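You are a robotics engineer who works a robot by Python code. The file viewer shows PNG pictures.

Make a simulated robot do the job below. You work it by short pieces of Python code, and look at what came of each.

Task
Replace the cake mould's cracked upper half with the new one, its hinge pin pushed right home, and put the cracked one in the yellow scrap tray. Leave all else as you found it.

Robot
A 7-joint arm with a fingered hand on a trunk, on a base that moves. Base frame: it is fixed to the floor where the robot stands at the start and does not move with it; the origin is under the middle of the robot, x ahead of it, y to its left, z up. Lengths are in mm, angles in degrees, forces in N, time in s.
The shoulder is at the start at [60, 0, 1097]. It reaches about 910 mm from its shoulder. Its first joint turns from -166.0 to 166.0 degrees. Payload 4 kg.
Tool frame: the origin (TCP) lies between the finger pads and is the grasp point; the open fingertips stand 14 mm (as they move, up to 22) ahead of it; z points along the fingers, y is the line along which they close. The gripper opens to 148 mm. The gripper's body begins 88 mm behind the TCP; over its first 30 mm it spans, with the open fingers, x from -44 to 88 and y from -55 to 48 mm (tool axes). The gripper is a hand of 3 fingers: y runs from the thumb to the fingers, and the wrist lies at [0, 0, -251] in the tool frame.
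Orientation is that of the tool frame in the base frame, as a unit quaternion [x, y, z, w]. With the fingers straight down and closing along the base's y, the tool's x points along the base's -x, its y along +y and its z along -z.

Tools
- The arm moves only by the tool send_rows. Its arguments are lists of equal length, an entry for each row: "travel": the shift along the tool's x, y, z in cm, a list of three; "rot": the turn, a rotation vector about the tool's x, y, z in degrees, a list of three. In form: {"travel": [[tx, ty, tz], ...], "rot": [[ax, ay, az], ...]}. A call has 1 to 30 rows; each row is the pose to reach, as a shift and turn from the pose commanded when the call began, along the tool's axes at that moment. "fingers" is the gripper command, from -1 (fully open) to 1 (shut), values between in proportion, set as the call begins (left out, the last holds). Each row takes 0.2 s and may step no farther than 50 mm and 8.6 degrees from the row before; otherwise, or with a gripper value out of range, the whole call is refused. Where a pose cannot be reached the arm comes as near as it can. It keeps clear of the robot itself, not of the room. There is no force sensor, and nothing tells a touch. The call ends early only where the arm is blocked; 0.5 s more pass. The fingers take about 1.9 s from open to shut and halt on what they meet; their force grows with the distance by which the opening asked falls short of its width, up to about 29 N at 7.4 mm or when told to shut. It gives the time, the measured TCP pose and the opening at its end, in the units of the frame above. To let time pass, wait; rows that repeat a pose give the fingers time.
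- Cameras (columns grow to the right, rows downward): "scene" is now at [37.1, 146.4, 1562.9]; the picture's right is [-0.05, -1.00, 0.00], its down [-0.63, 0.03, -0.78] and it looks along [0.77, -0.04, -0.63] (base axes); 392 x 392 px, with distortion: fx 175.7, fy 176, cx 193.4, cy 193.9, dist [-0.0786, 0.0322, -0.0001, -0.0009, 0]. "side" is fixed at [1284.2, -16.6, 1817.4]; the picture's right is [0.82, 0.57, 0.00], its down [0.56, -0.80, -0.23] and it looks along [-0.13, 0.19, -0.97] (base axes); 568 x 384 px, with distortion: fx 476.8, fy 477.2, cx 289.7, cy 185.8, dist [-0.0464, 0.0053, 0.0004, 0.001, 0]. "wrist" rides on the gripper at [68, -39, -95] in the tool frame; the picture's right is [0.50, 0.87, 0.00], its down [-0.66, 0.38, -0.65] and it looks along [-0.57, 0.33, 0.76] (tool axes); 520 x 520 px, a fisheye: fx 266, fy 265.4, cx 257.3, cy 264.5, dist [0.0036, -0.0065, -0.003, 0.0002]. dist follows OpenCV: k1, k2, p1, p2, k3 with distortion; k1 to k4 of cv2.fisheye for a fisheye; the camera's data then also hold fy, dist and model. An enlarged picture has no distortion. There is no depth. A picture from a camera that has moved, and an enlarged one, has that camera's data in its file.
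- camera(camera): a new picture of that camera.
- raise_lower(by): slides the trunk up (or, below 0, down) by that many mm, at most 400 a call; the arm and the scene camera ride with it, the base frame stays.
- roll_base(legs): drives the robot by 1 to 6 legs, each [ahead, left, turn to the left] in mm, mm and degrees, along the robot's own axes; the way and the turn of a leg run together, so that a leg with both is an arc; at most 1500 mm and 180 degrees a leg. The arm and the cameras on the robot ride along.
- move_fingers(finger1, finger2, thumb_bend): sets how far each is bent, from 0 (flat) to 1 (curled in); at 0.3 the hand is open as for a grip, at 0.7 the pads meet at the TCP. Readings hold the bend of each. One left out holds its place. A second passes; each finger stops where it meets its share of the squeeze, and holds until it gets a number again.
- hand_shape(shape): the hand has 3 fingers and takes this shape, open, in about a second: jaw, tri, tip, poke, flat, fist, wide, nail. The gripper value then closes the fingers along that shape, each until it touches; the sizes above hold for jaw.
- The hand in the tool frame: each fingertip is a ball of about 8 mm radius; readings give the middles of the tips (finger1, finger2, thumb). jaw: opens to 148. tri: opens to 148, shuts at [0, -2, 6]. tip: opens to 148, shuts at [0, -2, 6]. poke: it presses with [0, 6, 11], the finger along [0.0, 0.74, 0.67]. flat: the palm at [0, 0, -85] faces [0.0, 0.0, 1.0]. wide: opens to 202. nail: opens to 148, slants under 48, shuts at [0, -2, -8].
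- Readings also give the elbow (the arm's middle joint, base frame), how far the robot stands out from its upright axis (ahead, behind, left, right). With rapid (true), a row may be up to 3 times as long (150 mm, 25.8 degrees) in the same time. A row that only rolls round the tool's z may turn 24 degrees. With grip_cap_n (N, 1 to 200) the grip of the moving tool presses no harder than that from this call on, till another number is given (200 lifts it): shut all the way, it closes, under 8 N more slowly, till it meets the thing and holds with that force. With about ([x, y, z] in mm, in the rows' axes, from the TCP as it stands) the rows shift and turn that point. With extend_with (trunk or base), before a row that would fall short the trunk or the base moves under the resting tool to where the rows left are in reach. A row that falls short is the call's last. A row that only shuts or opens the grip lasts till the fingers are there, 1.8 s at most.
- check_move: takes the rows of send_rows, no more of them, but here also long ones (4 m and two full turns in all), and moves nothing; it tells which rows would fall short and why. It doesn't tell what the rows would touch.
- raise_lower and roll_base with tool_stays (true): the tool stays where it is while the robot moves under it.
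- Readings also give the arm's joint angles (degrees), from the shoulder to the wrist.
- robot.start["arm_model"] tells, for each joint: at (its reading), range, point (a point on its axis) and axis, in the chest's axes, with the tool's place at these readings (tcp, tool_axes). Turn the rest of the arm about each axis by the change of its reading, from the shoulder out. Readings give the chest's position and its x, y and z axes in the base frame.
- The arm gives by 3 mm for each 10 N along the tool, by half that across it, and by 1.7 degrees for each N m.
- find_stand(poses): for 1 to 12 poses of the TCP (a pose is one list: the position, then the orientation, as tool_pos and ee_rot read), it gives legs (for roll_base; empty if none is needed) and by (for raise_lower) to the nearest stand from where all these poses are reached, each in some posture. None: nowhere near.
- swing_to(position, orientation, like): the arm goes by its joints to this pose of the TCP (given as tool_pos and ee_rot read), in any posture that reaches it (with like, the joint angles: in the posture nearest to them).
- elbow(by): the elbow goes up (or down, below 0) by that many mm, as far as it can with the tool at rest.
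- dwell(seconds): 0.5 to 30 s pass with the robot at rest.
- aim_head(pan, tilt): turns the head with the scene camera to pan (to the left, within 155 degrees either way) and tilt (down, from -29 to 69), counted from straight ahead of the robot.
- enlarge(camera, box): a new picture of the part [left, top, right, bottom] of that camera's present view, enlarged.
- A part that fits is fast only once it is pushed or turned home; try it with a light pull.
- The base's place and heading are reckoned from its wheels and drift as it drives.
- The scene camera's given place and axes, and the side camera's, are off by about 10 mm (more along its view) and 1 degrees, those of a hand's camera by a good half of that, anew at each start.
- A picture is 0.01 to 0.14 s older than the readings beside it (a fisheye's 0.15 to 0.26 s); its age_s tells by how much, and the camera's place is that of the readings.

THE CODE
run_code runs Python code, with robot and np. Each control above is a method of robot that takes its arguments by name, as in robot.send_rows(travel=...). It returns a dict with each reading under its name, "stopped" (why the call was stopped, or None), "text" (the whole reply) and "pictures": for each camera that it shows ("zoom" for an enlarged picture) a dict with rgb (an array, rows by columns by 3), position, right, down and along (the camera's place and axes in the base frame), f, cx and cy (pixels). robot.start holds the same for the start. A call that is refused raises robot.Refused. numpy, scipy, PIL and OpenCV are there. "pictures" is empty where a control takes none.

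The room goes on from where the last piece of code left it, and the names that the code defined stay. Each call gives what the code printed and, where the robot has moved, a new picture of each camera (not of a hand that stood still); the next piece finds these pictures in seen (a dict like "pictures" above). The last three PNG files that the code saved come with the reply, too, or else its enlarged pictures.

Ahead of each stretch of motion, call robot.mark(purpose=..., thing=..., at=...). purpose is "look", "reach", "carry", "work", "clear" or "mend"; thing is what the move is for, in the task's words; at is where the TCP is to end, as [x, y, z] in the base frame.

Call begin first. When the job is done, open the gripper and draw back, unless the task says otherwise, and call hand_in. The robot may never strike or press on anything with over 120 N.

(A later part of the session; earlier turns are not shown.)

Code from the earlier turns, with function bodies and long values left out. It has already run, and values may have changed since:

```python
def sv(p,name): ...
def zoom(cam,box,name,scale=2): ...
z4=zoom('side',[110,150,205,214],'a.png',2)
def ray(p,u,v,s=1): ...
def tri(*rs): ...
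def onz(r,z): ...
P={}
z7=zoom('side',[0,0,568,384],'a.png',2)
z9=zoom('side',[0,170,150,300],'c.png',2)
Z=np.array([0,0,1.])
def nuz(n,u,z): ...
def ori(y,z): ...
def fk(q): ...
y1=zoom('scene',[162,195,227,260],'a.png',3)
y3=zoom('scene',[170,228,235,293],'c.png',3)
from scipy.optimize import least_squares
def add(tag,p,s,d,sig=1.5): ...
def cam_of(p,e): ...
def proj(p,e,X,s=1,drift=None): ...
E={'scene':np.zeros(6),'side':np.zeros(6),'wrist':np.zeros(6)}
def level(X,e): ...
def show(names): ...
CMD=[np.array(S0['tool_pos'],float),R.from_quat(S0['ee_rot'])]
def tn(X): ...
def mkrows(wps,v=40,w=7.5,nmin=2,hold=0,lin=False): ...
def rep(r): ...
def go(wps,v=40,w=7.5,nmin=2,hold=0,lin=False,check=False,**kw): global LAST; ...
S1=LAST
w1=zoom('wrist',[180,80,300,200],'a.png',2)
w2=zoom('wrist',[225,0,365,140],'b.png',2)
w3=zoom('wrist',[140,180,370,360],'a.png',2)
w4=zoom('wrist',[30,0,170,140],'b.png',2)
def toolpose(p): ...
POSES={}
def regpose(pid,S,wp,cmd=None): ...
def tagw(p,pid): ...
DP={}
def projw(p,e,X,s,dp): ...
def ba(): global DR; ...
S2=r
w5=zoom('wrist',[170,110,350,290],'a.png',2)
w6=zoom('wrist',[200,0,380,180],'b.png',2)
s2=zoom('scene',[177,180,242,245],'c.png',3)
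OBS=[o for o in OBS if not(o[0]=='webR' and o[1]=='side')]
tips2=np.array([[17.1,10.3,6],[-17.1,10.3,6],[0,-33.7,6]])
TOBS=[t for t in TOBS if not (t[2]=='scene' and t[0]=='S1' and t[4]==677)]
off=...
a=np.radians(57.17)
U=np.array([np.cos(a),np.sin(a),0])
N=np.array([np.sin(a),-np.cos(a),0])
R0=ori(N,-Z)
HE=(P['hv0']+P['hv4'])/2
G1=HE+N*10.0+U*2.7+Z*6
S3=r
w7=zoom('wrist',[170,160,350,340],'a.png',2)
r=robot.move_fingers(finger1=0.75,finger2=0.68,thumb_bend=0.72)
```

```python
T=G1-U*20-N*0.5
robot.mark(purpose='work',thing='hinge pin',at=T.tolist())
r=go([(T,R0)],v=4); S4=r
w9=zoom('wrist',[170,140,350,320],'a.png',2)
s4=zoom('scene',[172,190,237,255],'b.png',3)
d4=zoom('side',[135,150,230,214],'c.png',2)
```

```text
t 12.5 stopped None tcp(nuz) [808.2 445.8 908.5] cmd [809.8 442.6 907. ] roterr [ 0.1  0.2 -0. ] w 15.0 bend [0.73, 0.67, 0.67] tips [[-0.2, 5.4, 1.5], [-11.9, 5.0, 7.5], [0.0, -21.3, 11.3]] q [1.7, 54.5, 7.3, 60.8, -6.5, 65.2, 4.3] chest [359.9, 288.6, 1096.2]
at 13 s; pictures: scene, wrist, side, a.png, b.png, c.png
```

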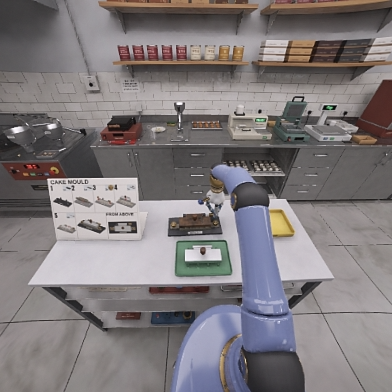

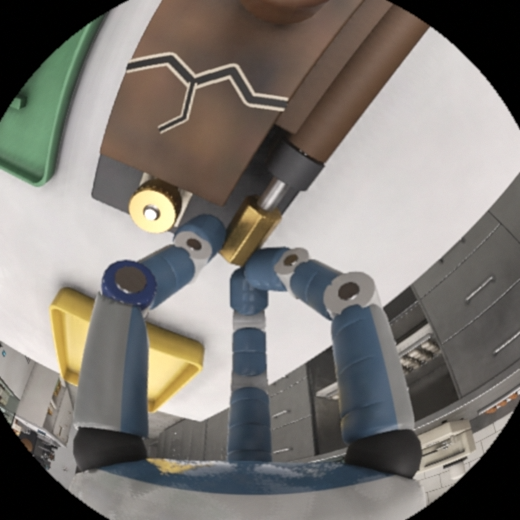

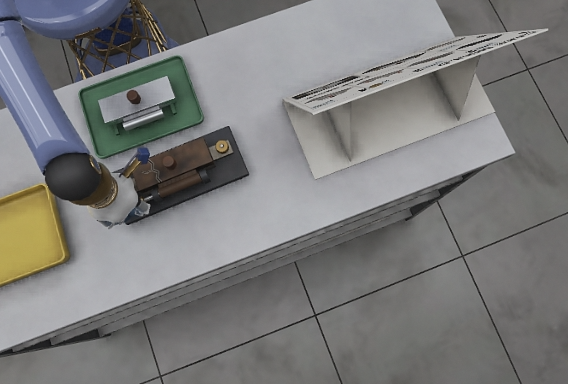

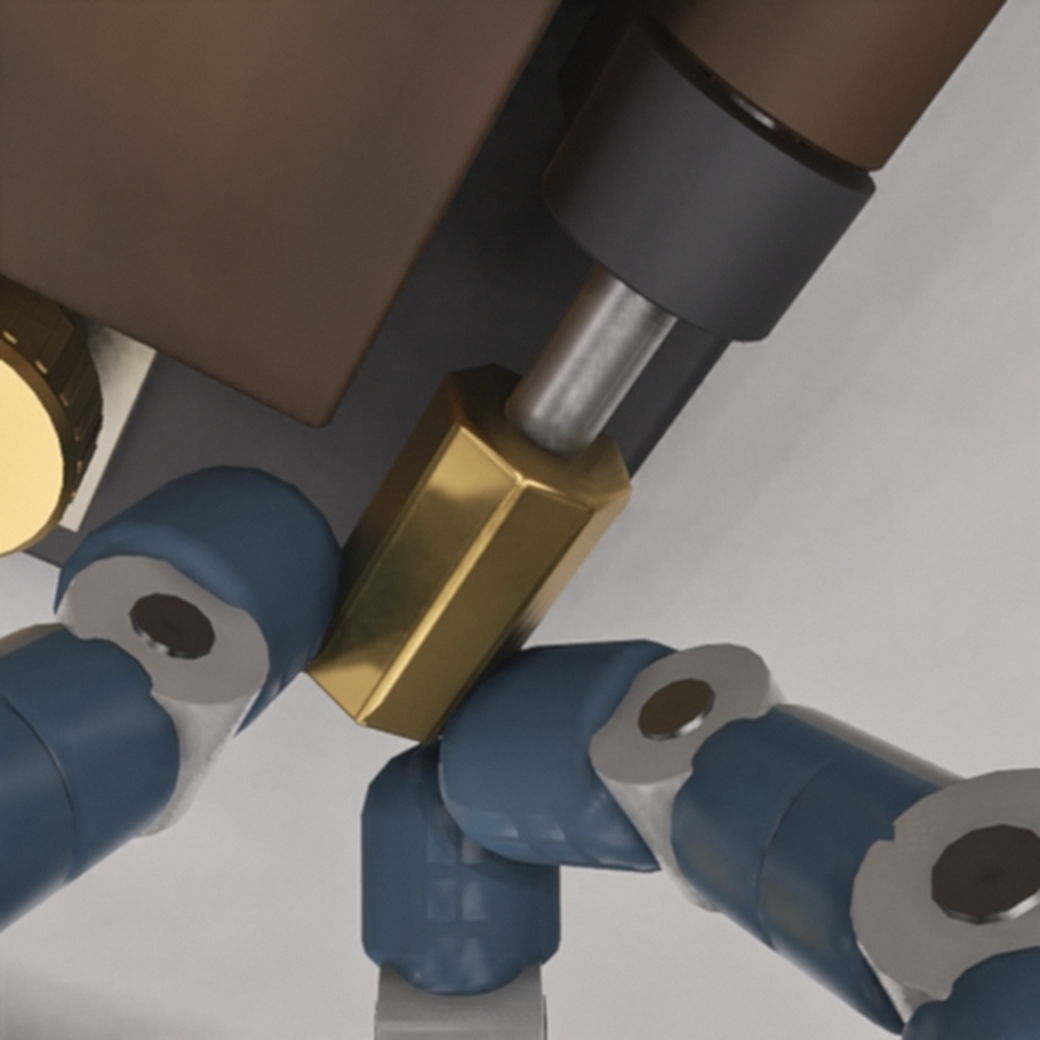

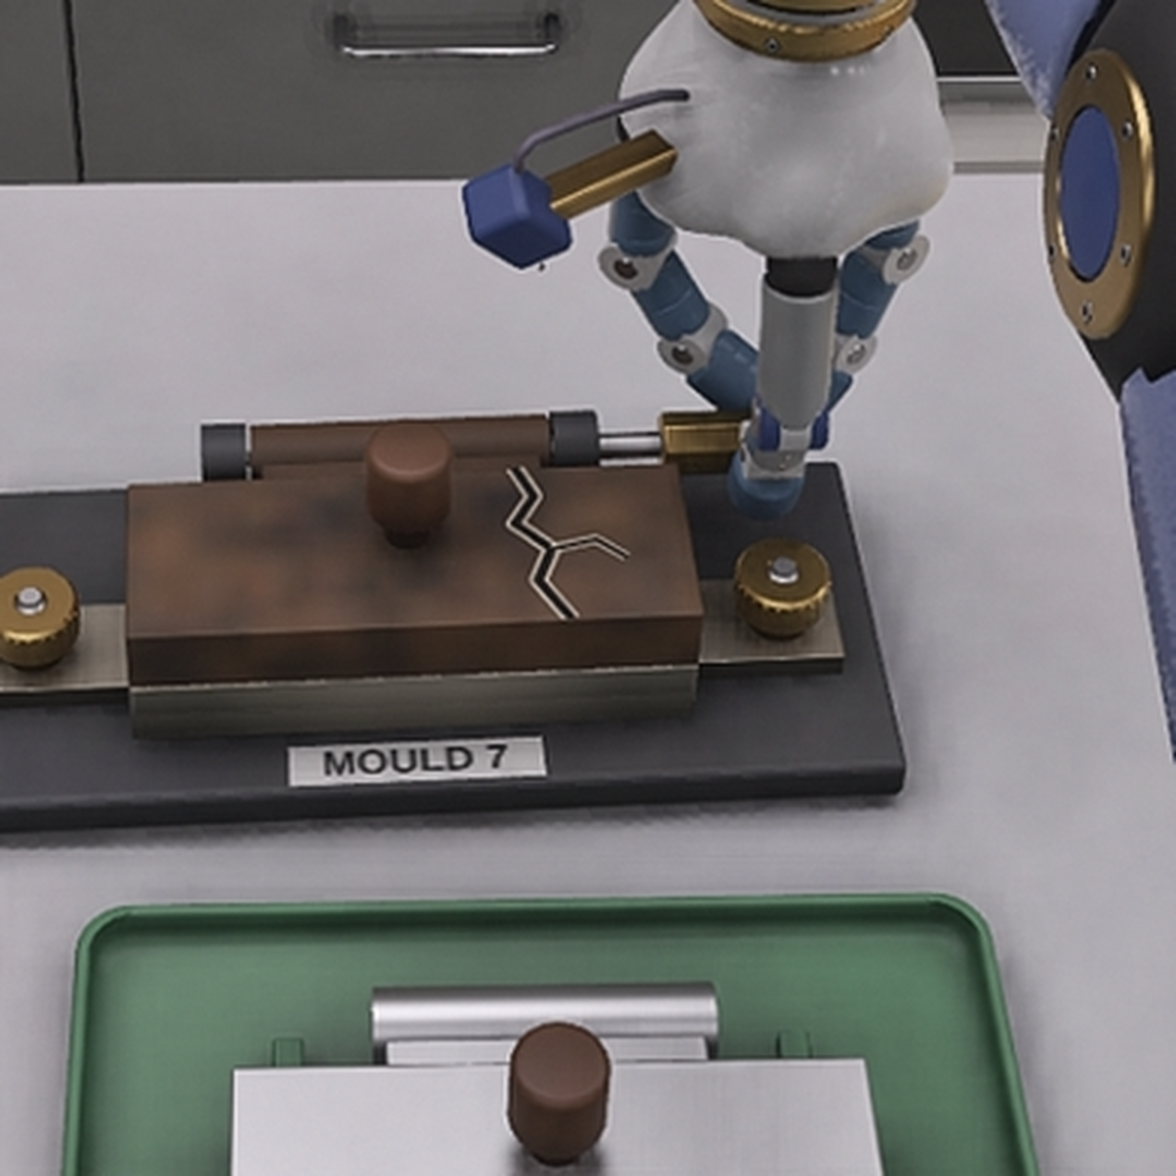

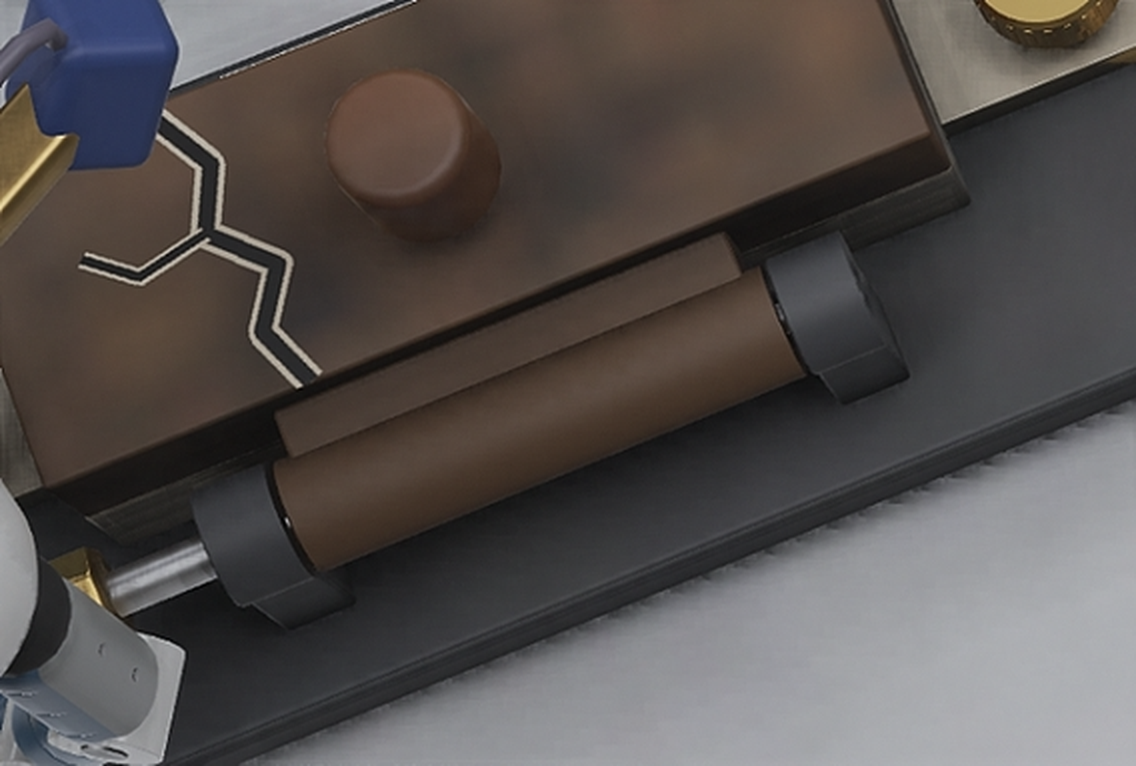

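```python
regpose('S4',S4,w9); tagw(w9,'S4')
add('wrist',w9,2,{'oBR':(322,428)},6)
names=ba()
for k in ('hv0','hv2','hv4','tip','oBR','oldknob','newknob','baseBR'): print(k,tn(P[k]))
def pw(p,X,s): 
    t='wrist' if 'pid' in p else ('side' if p['position'][2]>1750 else 'scene')
    return projw(p,E[t],X,s,DP)
def octv(n,u,z,roll,k,rad=9.2): 
    t=np.radians(roll+45*np.array(k)); return nuz(n,u,z)+rad*(np.outer(-np.cos(t),N)+np.outer(np.sin(t),Z))
def fitoct(p,sh,en,x0):
    def f(x):
        n,u,z,roll,L,rad=x
        o=list((pw(p,octv(n,u+L,z,roll,list(sh),rad),2)-np.array(list(sh.values()))).ravel()/4)+list((pw(p,octv(n,u,z,roll,list(en),rad),2)-np.array(list(en.values()))).ravel()/4)
        return o+[(L-30)/0.5,(rad-9.2)/0.2]
    s=least_squares(f,x0); return s.x,s.fun
print(fitoct(w7,{1:(452,275),2:(527,335)},{0:(275,480),1:(294,535),2:(358,583),3:(428,590)},[800,460,901,0,30,9.2]))
print(fitoct(w9,{0:(447,378),1:(462,425),2:(522,483),3:(606,511),4:(632,490),-1:(493,365)},{1:(308,670),2:(362,725),3:(428,741)},[800,442,901,0,30,9.2]))
```

```text
rms 0.7552572921549935 [(('oBR', 'scene0', None), array([0.5, 3.1])), (('newknob', 'scene0', None), array([0.6, 3.5])), (('tip', 'side', None), array([-0.3, -0.6])), (('tip', 'scene', None), array([-0.8,  0.4])), (('tip', 'wrist', 'S1'), array([1.1, 1.5])), (('tip', 'wrist', 'S1'), array([-2.6,  2.1])), (('tip', 'wrist', 'S1'), array([ 0.3, -3.4])), (('tip', 'wrist', 'S1'), array([3.5, 0.8])), (('tip', 'scene', 'S1'), array([0.4, 2.1])), (('tip', 'scene', 'S1'), array([-2.2, -1.2])), (('tip', 'side', 'S1'), array([ 0.1, -1.5])), (('tip', 'side', 'S1'), array([-0.1, -1.8])), (('tip', 'scene', 'S2'), array([0.4, 0.8])), (('tip', 'scene', 'S2'), array([-1.9, -1.5]))]
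{'scene': [-3.99, 5.06, -7.98, -0.57, -0.45, -0.57], 'side': [-11.09, 6.84, 3.8, 0.01, -0.32, 0.87], 'wrist': [2.78, -3.1, -4.5, -0.11, 0.11, -0.14]} [ 1.4 -1.6  0.9] {'S0': array([ 409. ,  219. , 1066.4]), 'S1': array([ 799.1,  458.7, 1030. ]), 'S2': array([811.9, 462.1, 940.9]), 'S3': array([810.3, 462. , 909.7]), 'S4': array([808.5, 446. , 907.8])}
hv0 [790.7 459.9 899.9]
hv2 [799.9 460.  909.3]
hv4 [809.2 460.5 900.8]
tip [800.4 609.9 900.5]
oBR [782.4 470.5 911.8]
oldknob [760.3 548.1 944.8]
newknob [588.  522.9 918.6]
baseBR [822.1 413.5 865.5]
(array([800.1, 459.4, 899.1,   0.7,  29.7,   9.4]), array([ 0.7,  0.6,  0.2, -0.6,  0. , -0.1,  0.1,  0. ,  0. , -0.1, -1.1,
        0.2, -0.6,  0.8]))
(array([800.9, 442.3, 898.7, -10.6,  29.8,   9.3]), array([ 0.6, -0.4,  0.2, -0.3,  1.1, -0.4, -1.8, -0.4,  0.2,  0.6, -0.7,
        0.3,  0. ,  0.7,  0.1, -0.2,  0.4,  0.4, -0.5,  0.6]))
at 13 s; pictures: none, as the robot has not moved
```

```python
OBS=[o for o in OBS if o[0] not in('webR','webL')]
w10=zoom('wrist',[110,20,310,220],'a.png',2); tagw(w10,'S4')
print({k:pw(w10,P[k],2).round() for k in ('oFR','oBR','studR','ck1','ck2','ck3')})
names=ba()
for k in ('hv0','hv2','hv4','tip','oBR','oldknob','newknob','baseBR'): print(k,tn(P[k]))
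print({k:tn(v[0]) for k,v in POSES.items()})
```

```text
{'oFR': array([245., 787.]), 'oBR': array([ 671., 1002.]), 'studR': array([ 457., 1015.]), 'ck1': array([462., 738.]), 'ck2': array([541., 702.]), 'ck3': array([555., 549.])}
rms 0.7639754752122606 [(('oBR', 'scene0', None), array([0.5, 3.1])), (('newknob', 'scene0', None), array([0.6, 3.5])), (('tip', 'side', None), array([-0.3, -0.6])), (('tip', 'scene', None), array([-0.8,  0.4])), (('tip', 'wrist', 'S1'), array([1.1, 1.5])), (('tip', 'wrist', 'S1'), array([-2.6,  2.1])), (('tip', 'wrist', 'S1'), array([ 0.3, -3.3])), (('tip', 'wrist', 'S1'), array([3.5, 0.8])), (('tip', 'scene', 'S1'), array([0.3, 2. ])), (('tip', 'scene', 'S1'), array([-2.2, -1.3])), (('tip', 'side', 'S1'), array([ 0.1, -1.5])), (('tip', 'side', 'S1'), array([-0.1, -1.8])), (('tip', 'scene', 'S2'), array([0.3, 0.8])), (('tip', 'scene', 'S2'), array([-2. , -1.4]))]
{'scene': [-4.11, 5.01, -7.87, -0.57, -0.44, -0.56], 'side': [-11.06, 6.6, 3.85, -0.0, -0.32, 0.88], 'wrist': [2.76, -3.12, -4.41, -0.11, 0.12, -0.13]} [ 1.3 -1.5  0.9] {'S0': array([ 409.1,  219. , 1066.5]), 'S1': array([ 799.2,  458.8, 1030.1]), 'S2': array([811.8, 462.2, 941. ]), 'S3': array([810.5, 461.5, 909. ]), 'S4': array([808.6, 446. , 907.8])}
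hv0 [790.7 460.  899.9]
hv2 [799.9 460.1 909.3]
hv4 [809.2 460.5 900.7]
tip [800.5 609.9 900.5]
oBR [782.5 470.6 911.8]
oldknob [760.3 548.1 944.8]
newknob [588.1 523.  918.6]
baseBR [822.2 413.4 865.2]
{'S0': array([ 408.8,  218.8, 1066.1]), 'S1': array([ 800. ,  458.5, 1030.3]), 'S2': array([811.8, 462.1, 942. ]), 'S3': array([809.8, 463. , 907.7]), 'S4': array([808.4, 445.5, 908.1])}
at 13 s; pictures: a.png
```

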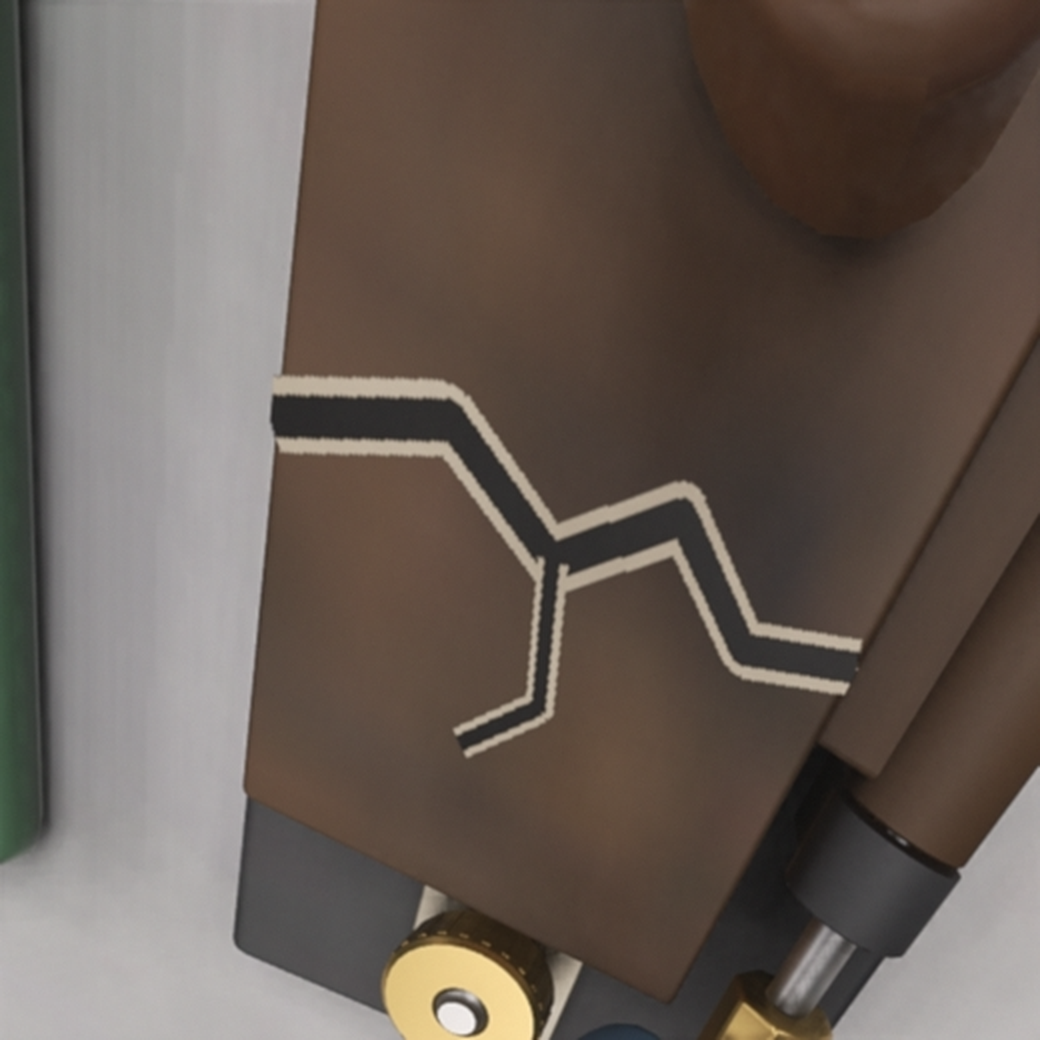

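```python
AXN,AXZ=800.2,900.3
G2=nuz(AXN+10.5,457.2,AXZ+6)
robot.mark(purpose='reach',thing='hinge pin',at=G2.tolist())
r=robot.move_fingers(finger1=0.64,finger2=0.64,thumb_bend=0.575); rep(r)
r=go([(G2,R0)],v=8,grip_cap_n=12); S5=r
w11=zoom('wrist',[170,140,350,320],'a.png',2); regpose('S5',S5,w11,CMD[0]); tagw(w11,'S5')
```

```text
t 13.6 stopped None tcp(nuz) [810.7 444.  907.1] cmd [809.8 442.6 907. ] roterr [-0.   0.2 -0.2] w 31.6 bend [0.64, 0.64, 0.57] tips [[17.8, 10.2, 5.4], [-16.3, 10.1, 5.9], [-0.1, -32.6, 6.0]] q [1.7, 54.6, 7.2, 60.8, -6.6, 65.0, 4.3] chest [360.1, 288.2, 1096.2]
t 14.3 stopped None tcp(nuz) [809.8 457.9 905.9] cmd [810.7 457.2 906.3] roterr [-0.   0.2 -0.3] w 30.8 bend [0.64, 0.64, 0.57] tips [[17.8, 10.2, 5.4], [-16.3, 10.1, 5.9], [-0.1, -32.6, 6.0]] q [0.4, 55.0, 7.2, 60.2, -6.6, 65.3, 5.6] chest [360.3, 288.4, 1096.2]
at 14 s; pictures: scene, wrist, side, a.png
```

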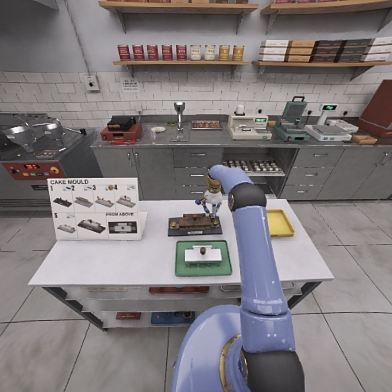

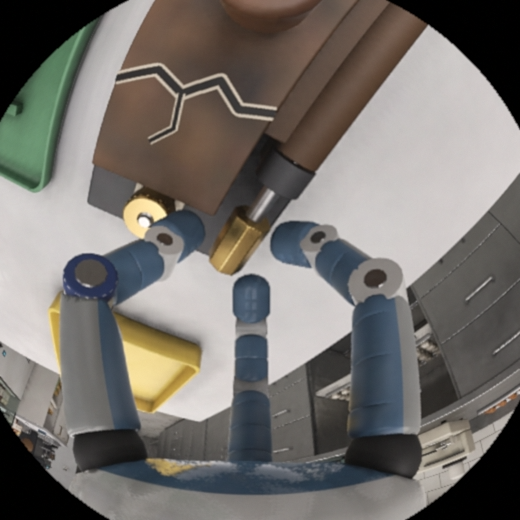

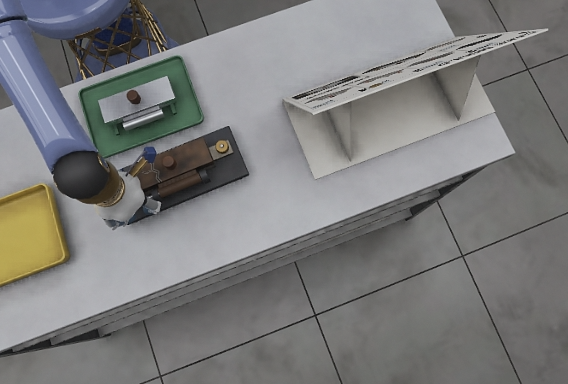

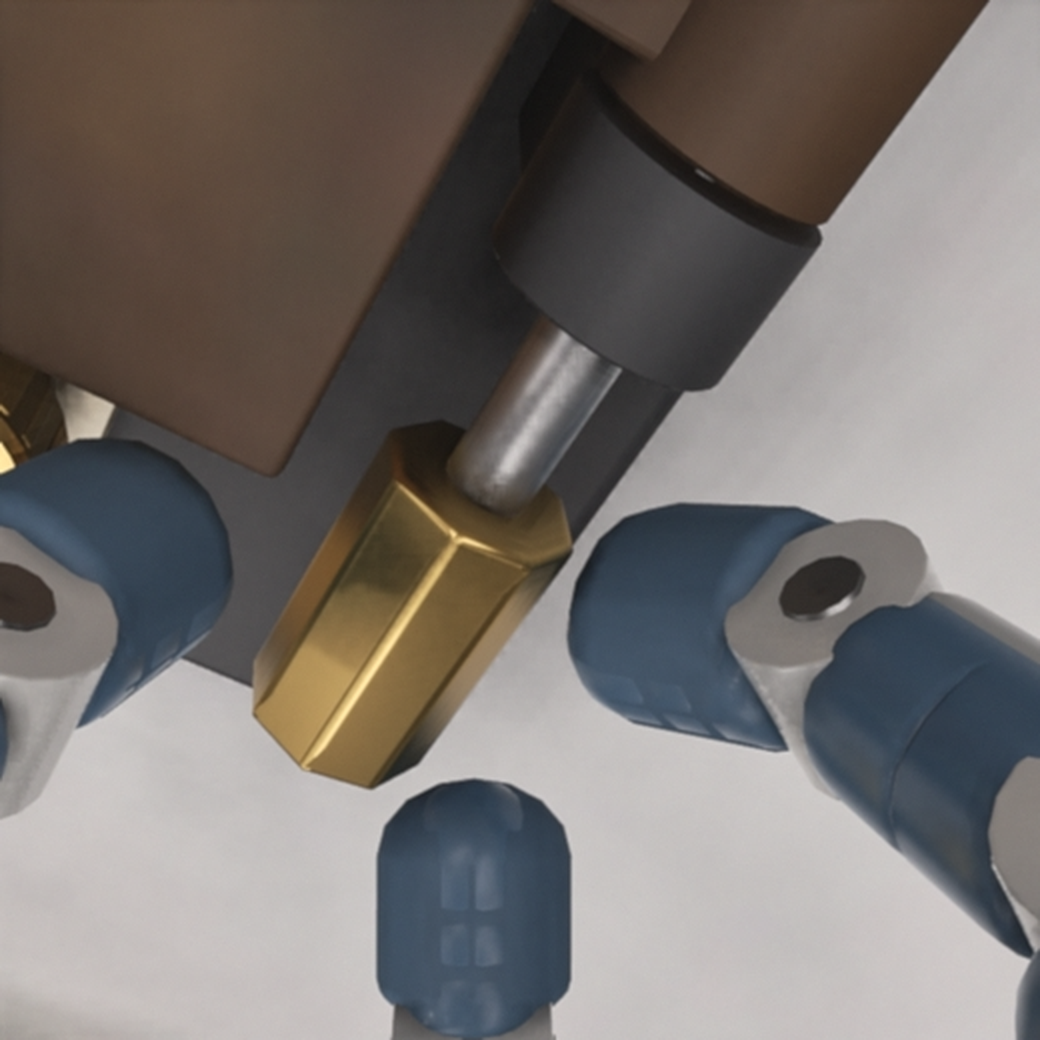

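```python
DP['S5']=np.zeros(3)
print(fitoct(w11,{0:(388,433),1:(396,478),2:(455,540),3:(535,568),4:(573,548),-1:(441,420)},{0:(253,662),1:(253,712),2:(303,769),3:(372,788),4:(420,764)},[800,442,901,0,30,9.2]))
r=robot.move_fingers(finger1=0.705,finger2=0.705,thumb_bend=0.66); rep(r); S6=r
w12=zoom('wrist',[170,140,350,320],'a.png',2); regpose('S6',S6,w12); tagw(w12,'S6'); DP['S6']=np.zeros(3)
```

```text
(array([800.1, 447.5, 898.6, -14.3,  29.6,   9.4]), array([ 0.7, -0.7,  0.1,  0.1,  0.3, -0.8, -0.9, -0.3,  0. ,  0.5, -0.8,
        0.1,  0.4,  0.5,  0.2,  0.7,  0.4, -0.2,  0.4,  0.2, -0.8,  0.2,
       -0.9,  1.1]))
t 15.6 stopped None tcp(nuz) [808.1 457.2 906.9] cmd [810.7 457.2 906.3] roterr [-0.   0.2 -0.2] w 16.3 bend [0.67, 0.67, 0.64] tips [[10.1, 6.5, 8.2], [-10.1, 7.0, 8.0], [0.2, -23.0, 8.4]] q [0.3, 54.8, 7.2, 60.4, -6.6, 65.3, 5.6] chest [359.6, 288.5, 1096.2]
at 16 s; pictures: scene, wrist, side, a.png
```

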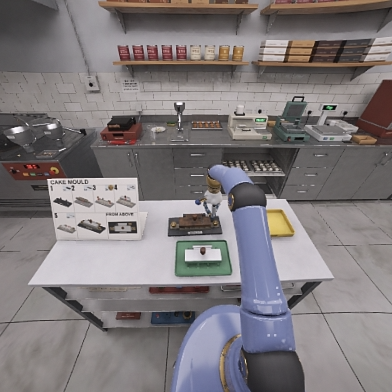

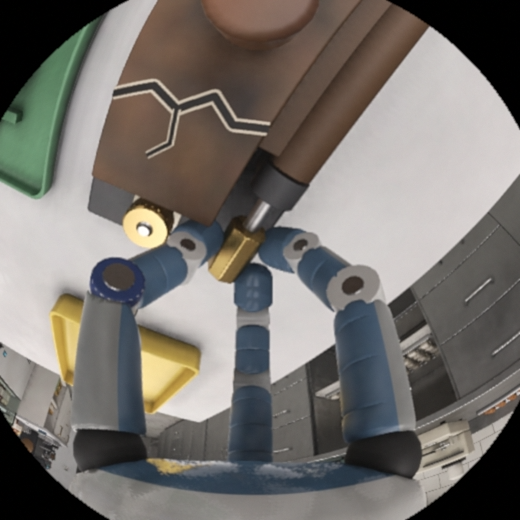

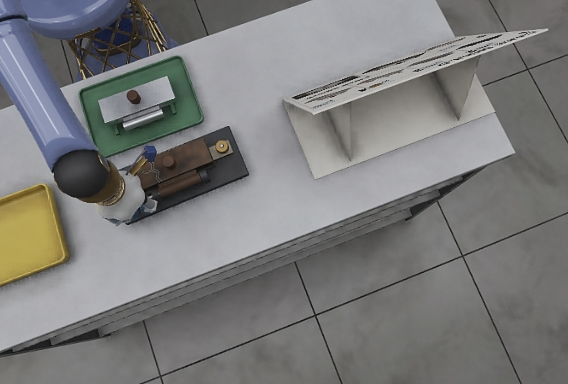

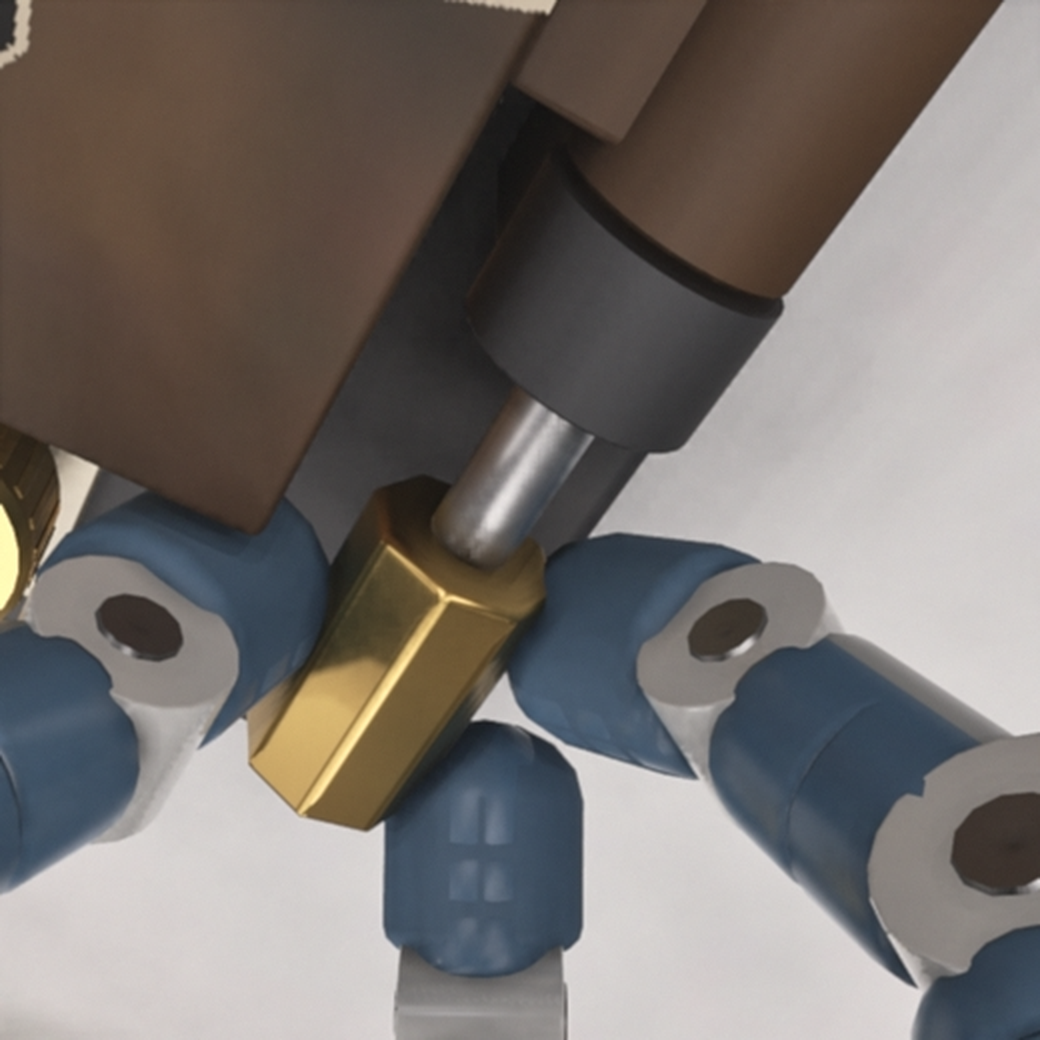

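```python
import time
T=nuz(807.8,346,906.6)
robot.mark(purpose='work',thing='hinge pin',at=T.tolist())
r=go([(nuz(807.8,450,906.6),R0),(T,R0)],v=10,lin=True); S7=r
```

```text
t 19.0 stopped None tcp(nuz) [805.1 346.  906.4] cmd [807.8 346.  906.6] roterr [-0.   0.2 -0.2] w 16.0 bend [0.67, 0.67, 0.64] tips [[8.9, 7.0, 7.6], [-8.9, 6.9, 7.8], [0.2, -23.0, 8.4]] q [10.6, 55.7, 6.7, 58.8, -6.2, 65.9, -5.2] chest [360.1, 288.2, 1096.2]
at 19 s; pictures: scene, wrist, side
```

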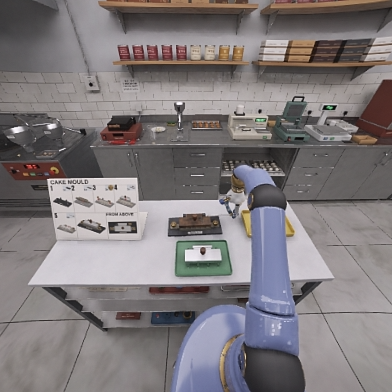

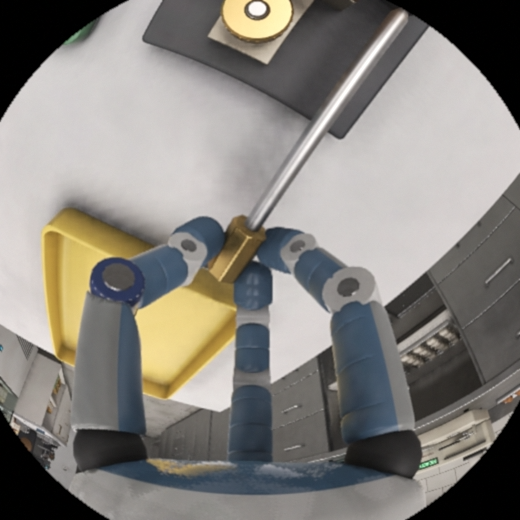

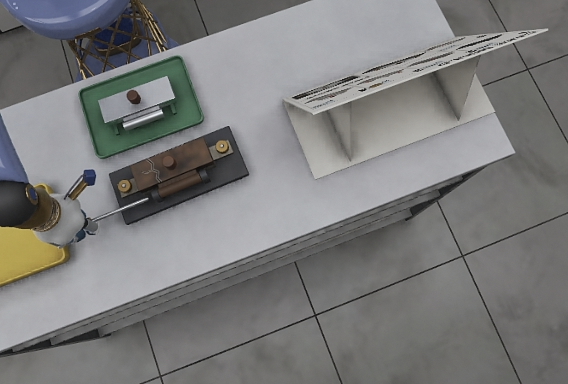

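```python
d7=zoom('side',[85,170,180,234],'a.png',2)
s7=zoom('scene',[190,190,255,255],'b.png',3)
w13=zoom('wrist',[170,60,430,320],'c.png',2); regpose('S7',S7,w13,CMD[0]); tagw(w13,'S7'); DP['S7']=np.zeros(3)
```

```text
at 19 s; pictures: a.png, b.png, c.png
```

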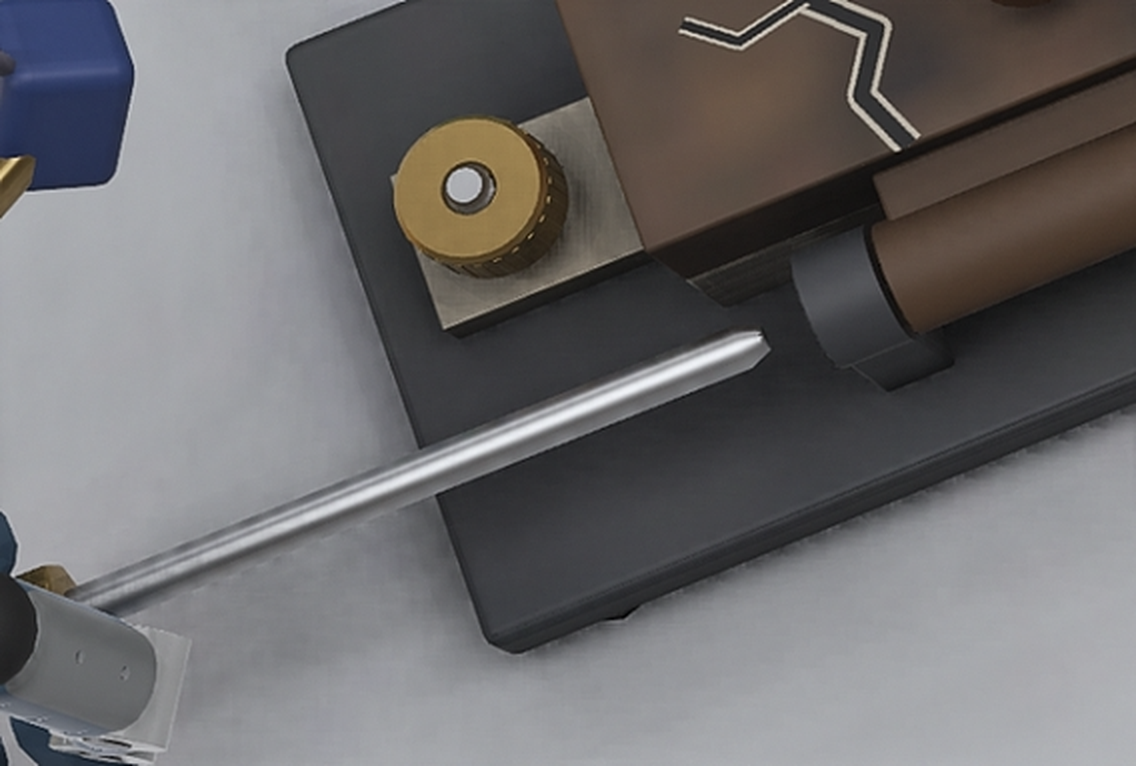

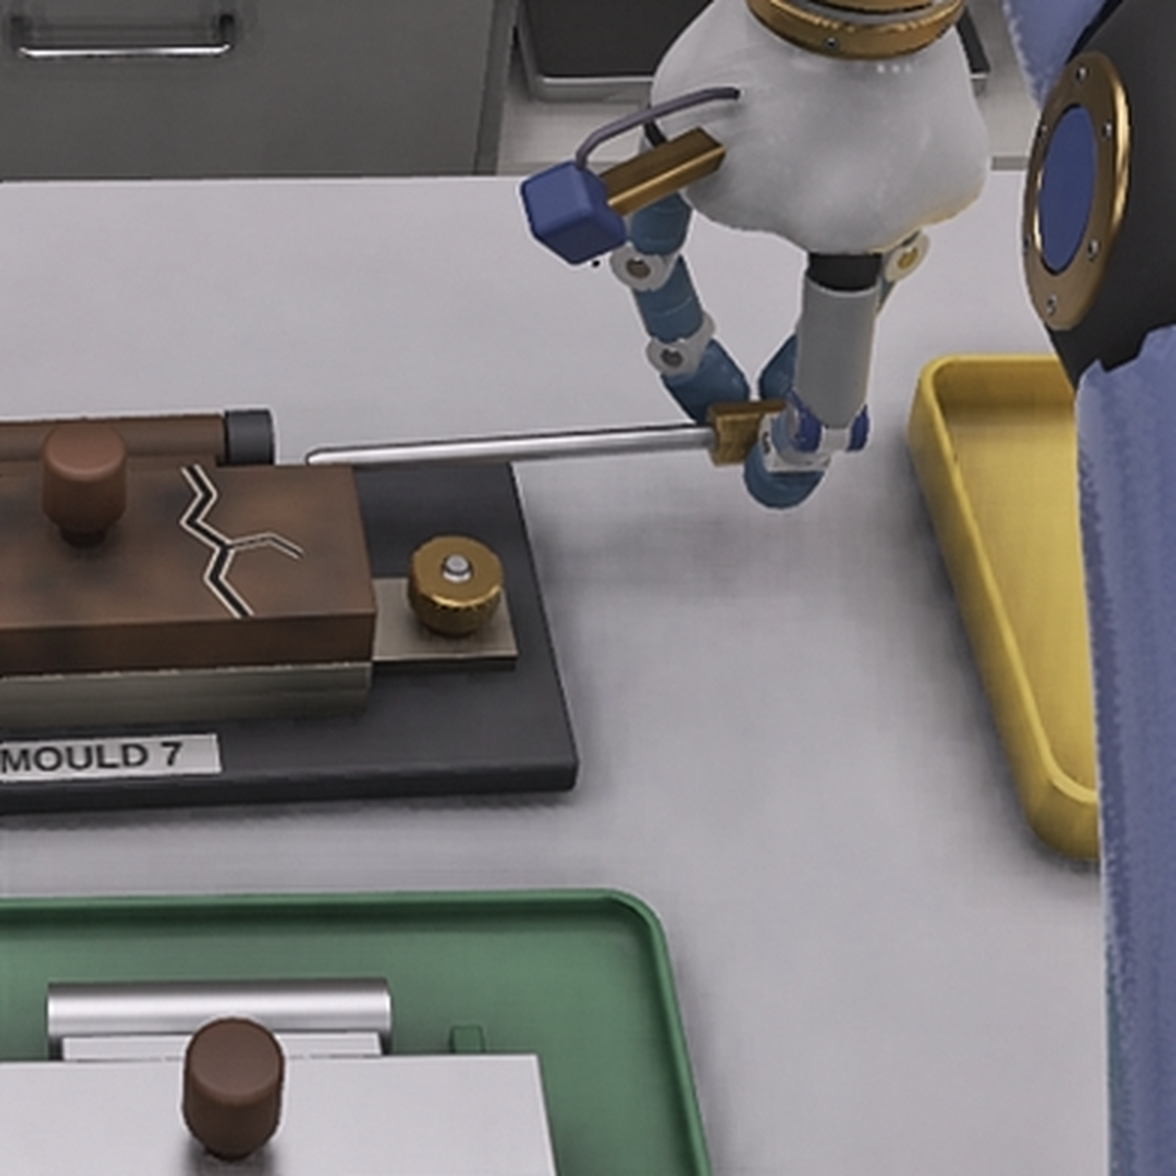

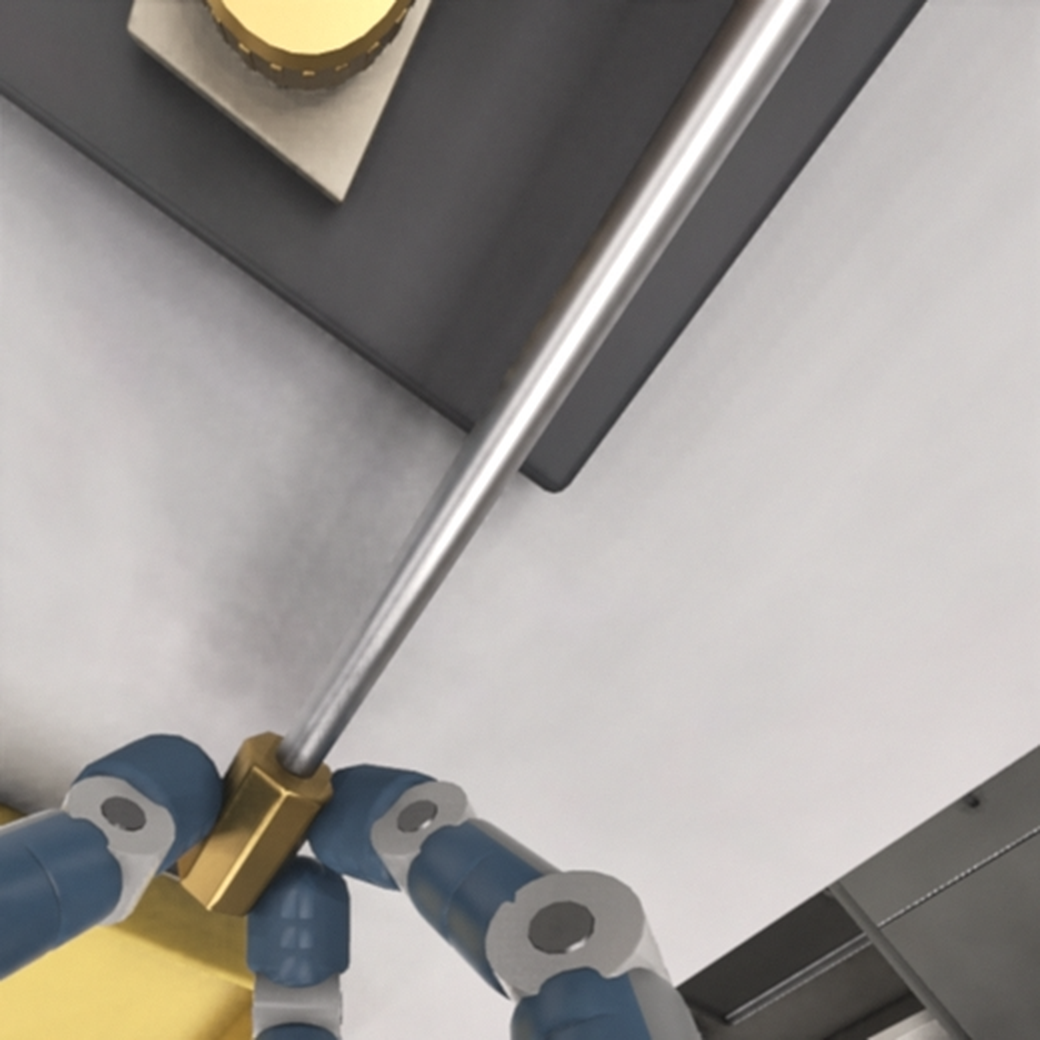

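```python
def cray(p,u,v,s):
    t='wrist' if 'pid' in p else ('side' if p['position'][2]>1750 else 'scene')
    o,Rc=cam_of(p,E[t])
    if 'pid' in p: o=o+DP.get(p['pid'],0)
    u=(u+0.5)/s-0.5; v=(v+0.5)/s-0.5
    d=Rc@np.array([(u-p['cx'])/p['f'],(v-p['cy'])/p['f'],1]); return o,d/np.linalg.norm(d)
def plane(p,a,b,s):
    o,d1_=cray(p,*a,s); _,d2_=cray(p,*b,s); n=np.cross(d1_,d2_); n/=np.linalg.norm(n); return n,n@o
def hit(r,pl):
    o,d=r; return o+d*(pl[1]-pl[0]@o)/(pl[0]@d)
print('tip',[tn(x) if i==0 else x for i,x in enumerate(tri(cray(d7,766,340,2),cray(s7,306,460,3)))])
print('shoulder',[tn(x) if i==0 else x for i,x in enumerate(tri(cray(d7,88,607,2),cray(s7,716,437,3),cray(w13,300,755,2)))])
pl=plane(z7,(0,700),(1022,306),2)
print('back edge',tn(hit(cray(y1,0,97,3),pl)),tn(hit(cray(y1,1170,85,3),pl)),tn(hit(cray(s7,300,178,3),pl)))
pl=plane(z7,(0,222),(645,0),2)
print('front edge',tn(hit(cray(y3,0,1008,3),pl)),tn(hit(cray(y3,1170,982,3),pl)))
print('far corner',tn(hit(cray(w3,315,972,2),plane(z7,(0,700),(1022,306),2))))
print('yellow rim corner',tn(tri(cray(z9,437,525,2),cray(s7,928,362,3),cray(w3,362,607,2))[0]))
print([tn(onz(cray(z9,u,v,2),880)) for u,v in [(322,82),(437,525),(0,190),(0,700)]])
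print([tn(onz(cray(w3,u,v,2),880)) for u,v in [(362,607),(140,893)]])
```

```text
tip [array([799.2, 480.5, 895.5]), [0.1, 0.1]]
shoulder [array([798.8, 361.8, 897.9]), [0.9, 1.9, 1.0]]
back edge [978.7 733.9 853.4] [965.9 336.2 851.7] [970.  460.6 852.6]
front edge [479.1 663.7 851.1] [470.4 401.3 851.3]
far corner [953.8 -40.7 850.4]
yellow rim corner [843.5 280.4 882.1]
[array([680.4, 286.3, 880. ]), array([844.5, 279.7, 880. ]), array([674. , 172.2, 880. ]), array([843.3, 128.8, 880. ])]
[array([843.4, 275.5, 880. ]), array([835.1,  52.6, 880. ])]
at 19 s; pictures: none, as the robot has not moved
```

```python
ZT=851.5
T=nuz(625,250,ZT+17.3)
robot.mark(purpose='carry',thing='hinge pin',at=T.tolist())
r=go([(nuz(795,305,925),R0),(nuz(720,262,935),R0),(nuz(640,250,915),R0),(nuz(625,250,885),R0),(T,R0)],v=26); S8=r
```

```text
t 22.0 stopped None tcp(nuz) [622.8 250.7 869.3] cmd [625.  250.  868.8] roterr [-0.   0.2 -0.2] w 15.9 bend [0.67, 0.67, 0.64] tips [[8.9, 7.0, 7.6], [-8.9, 6.9, 7.8], [0.2, -23.0, 8.4]] q [28.9, 35.8, 7.7, 105.6, -7.4, 39.1, -17.8] chest [359.6, 287.8, 1096.5]
at 22 s; pictures: scene, wrist, side
```

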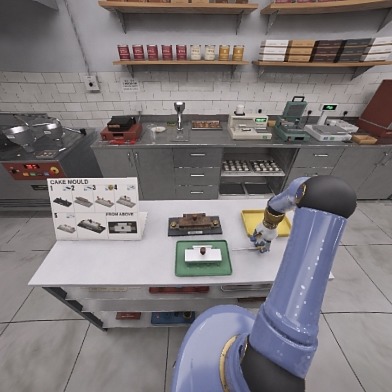

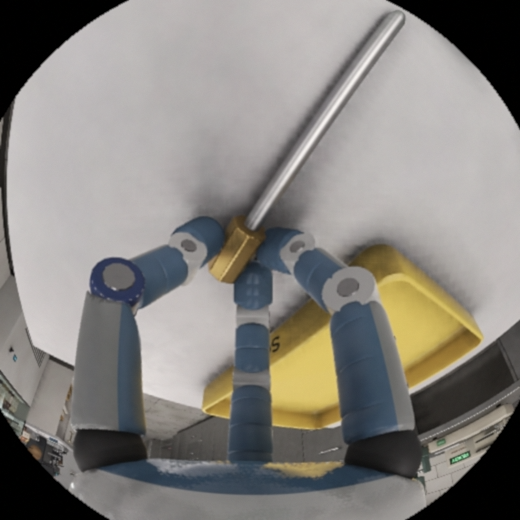

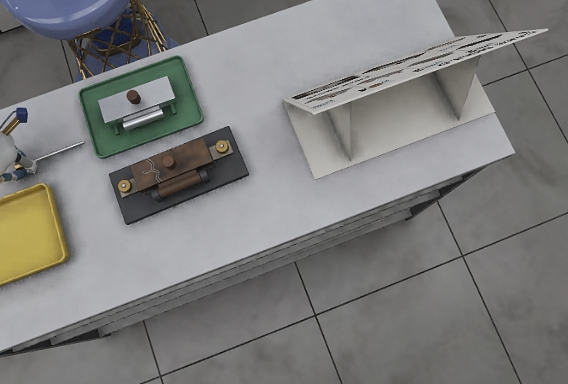

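```python
w14=zoom('wrist',[170,140,350,320],'a.png',2); regpose('S8',S8,w14,CMD[0]); tagw(w14,'S8'); DP['S8']=np.zeros(3)
d8=zoom('side',[0,100,110,174],'b.png',2)
s8=zoom('scene',[215,215,280,280],'c.png',3)
```

```text
at 22 s; pictures: a.png, b.png, c.png
```

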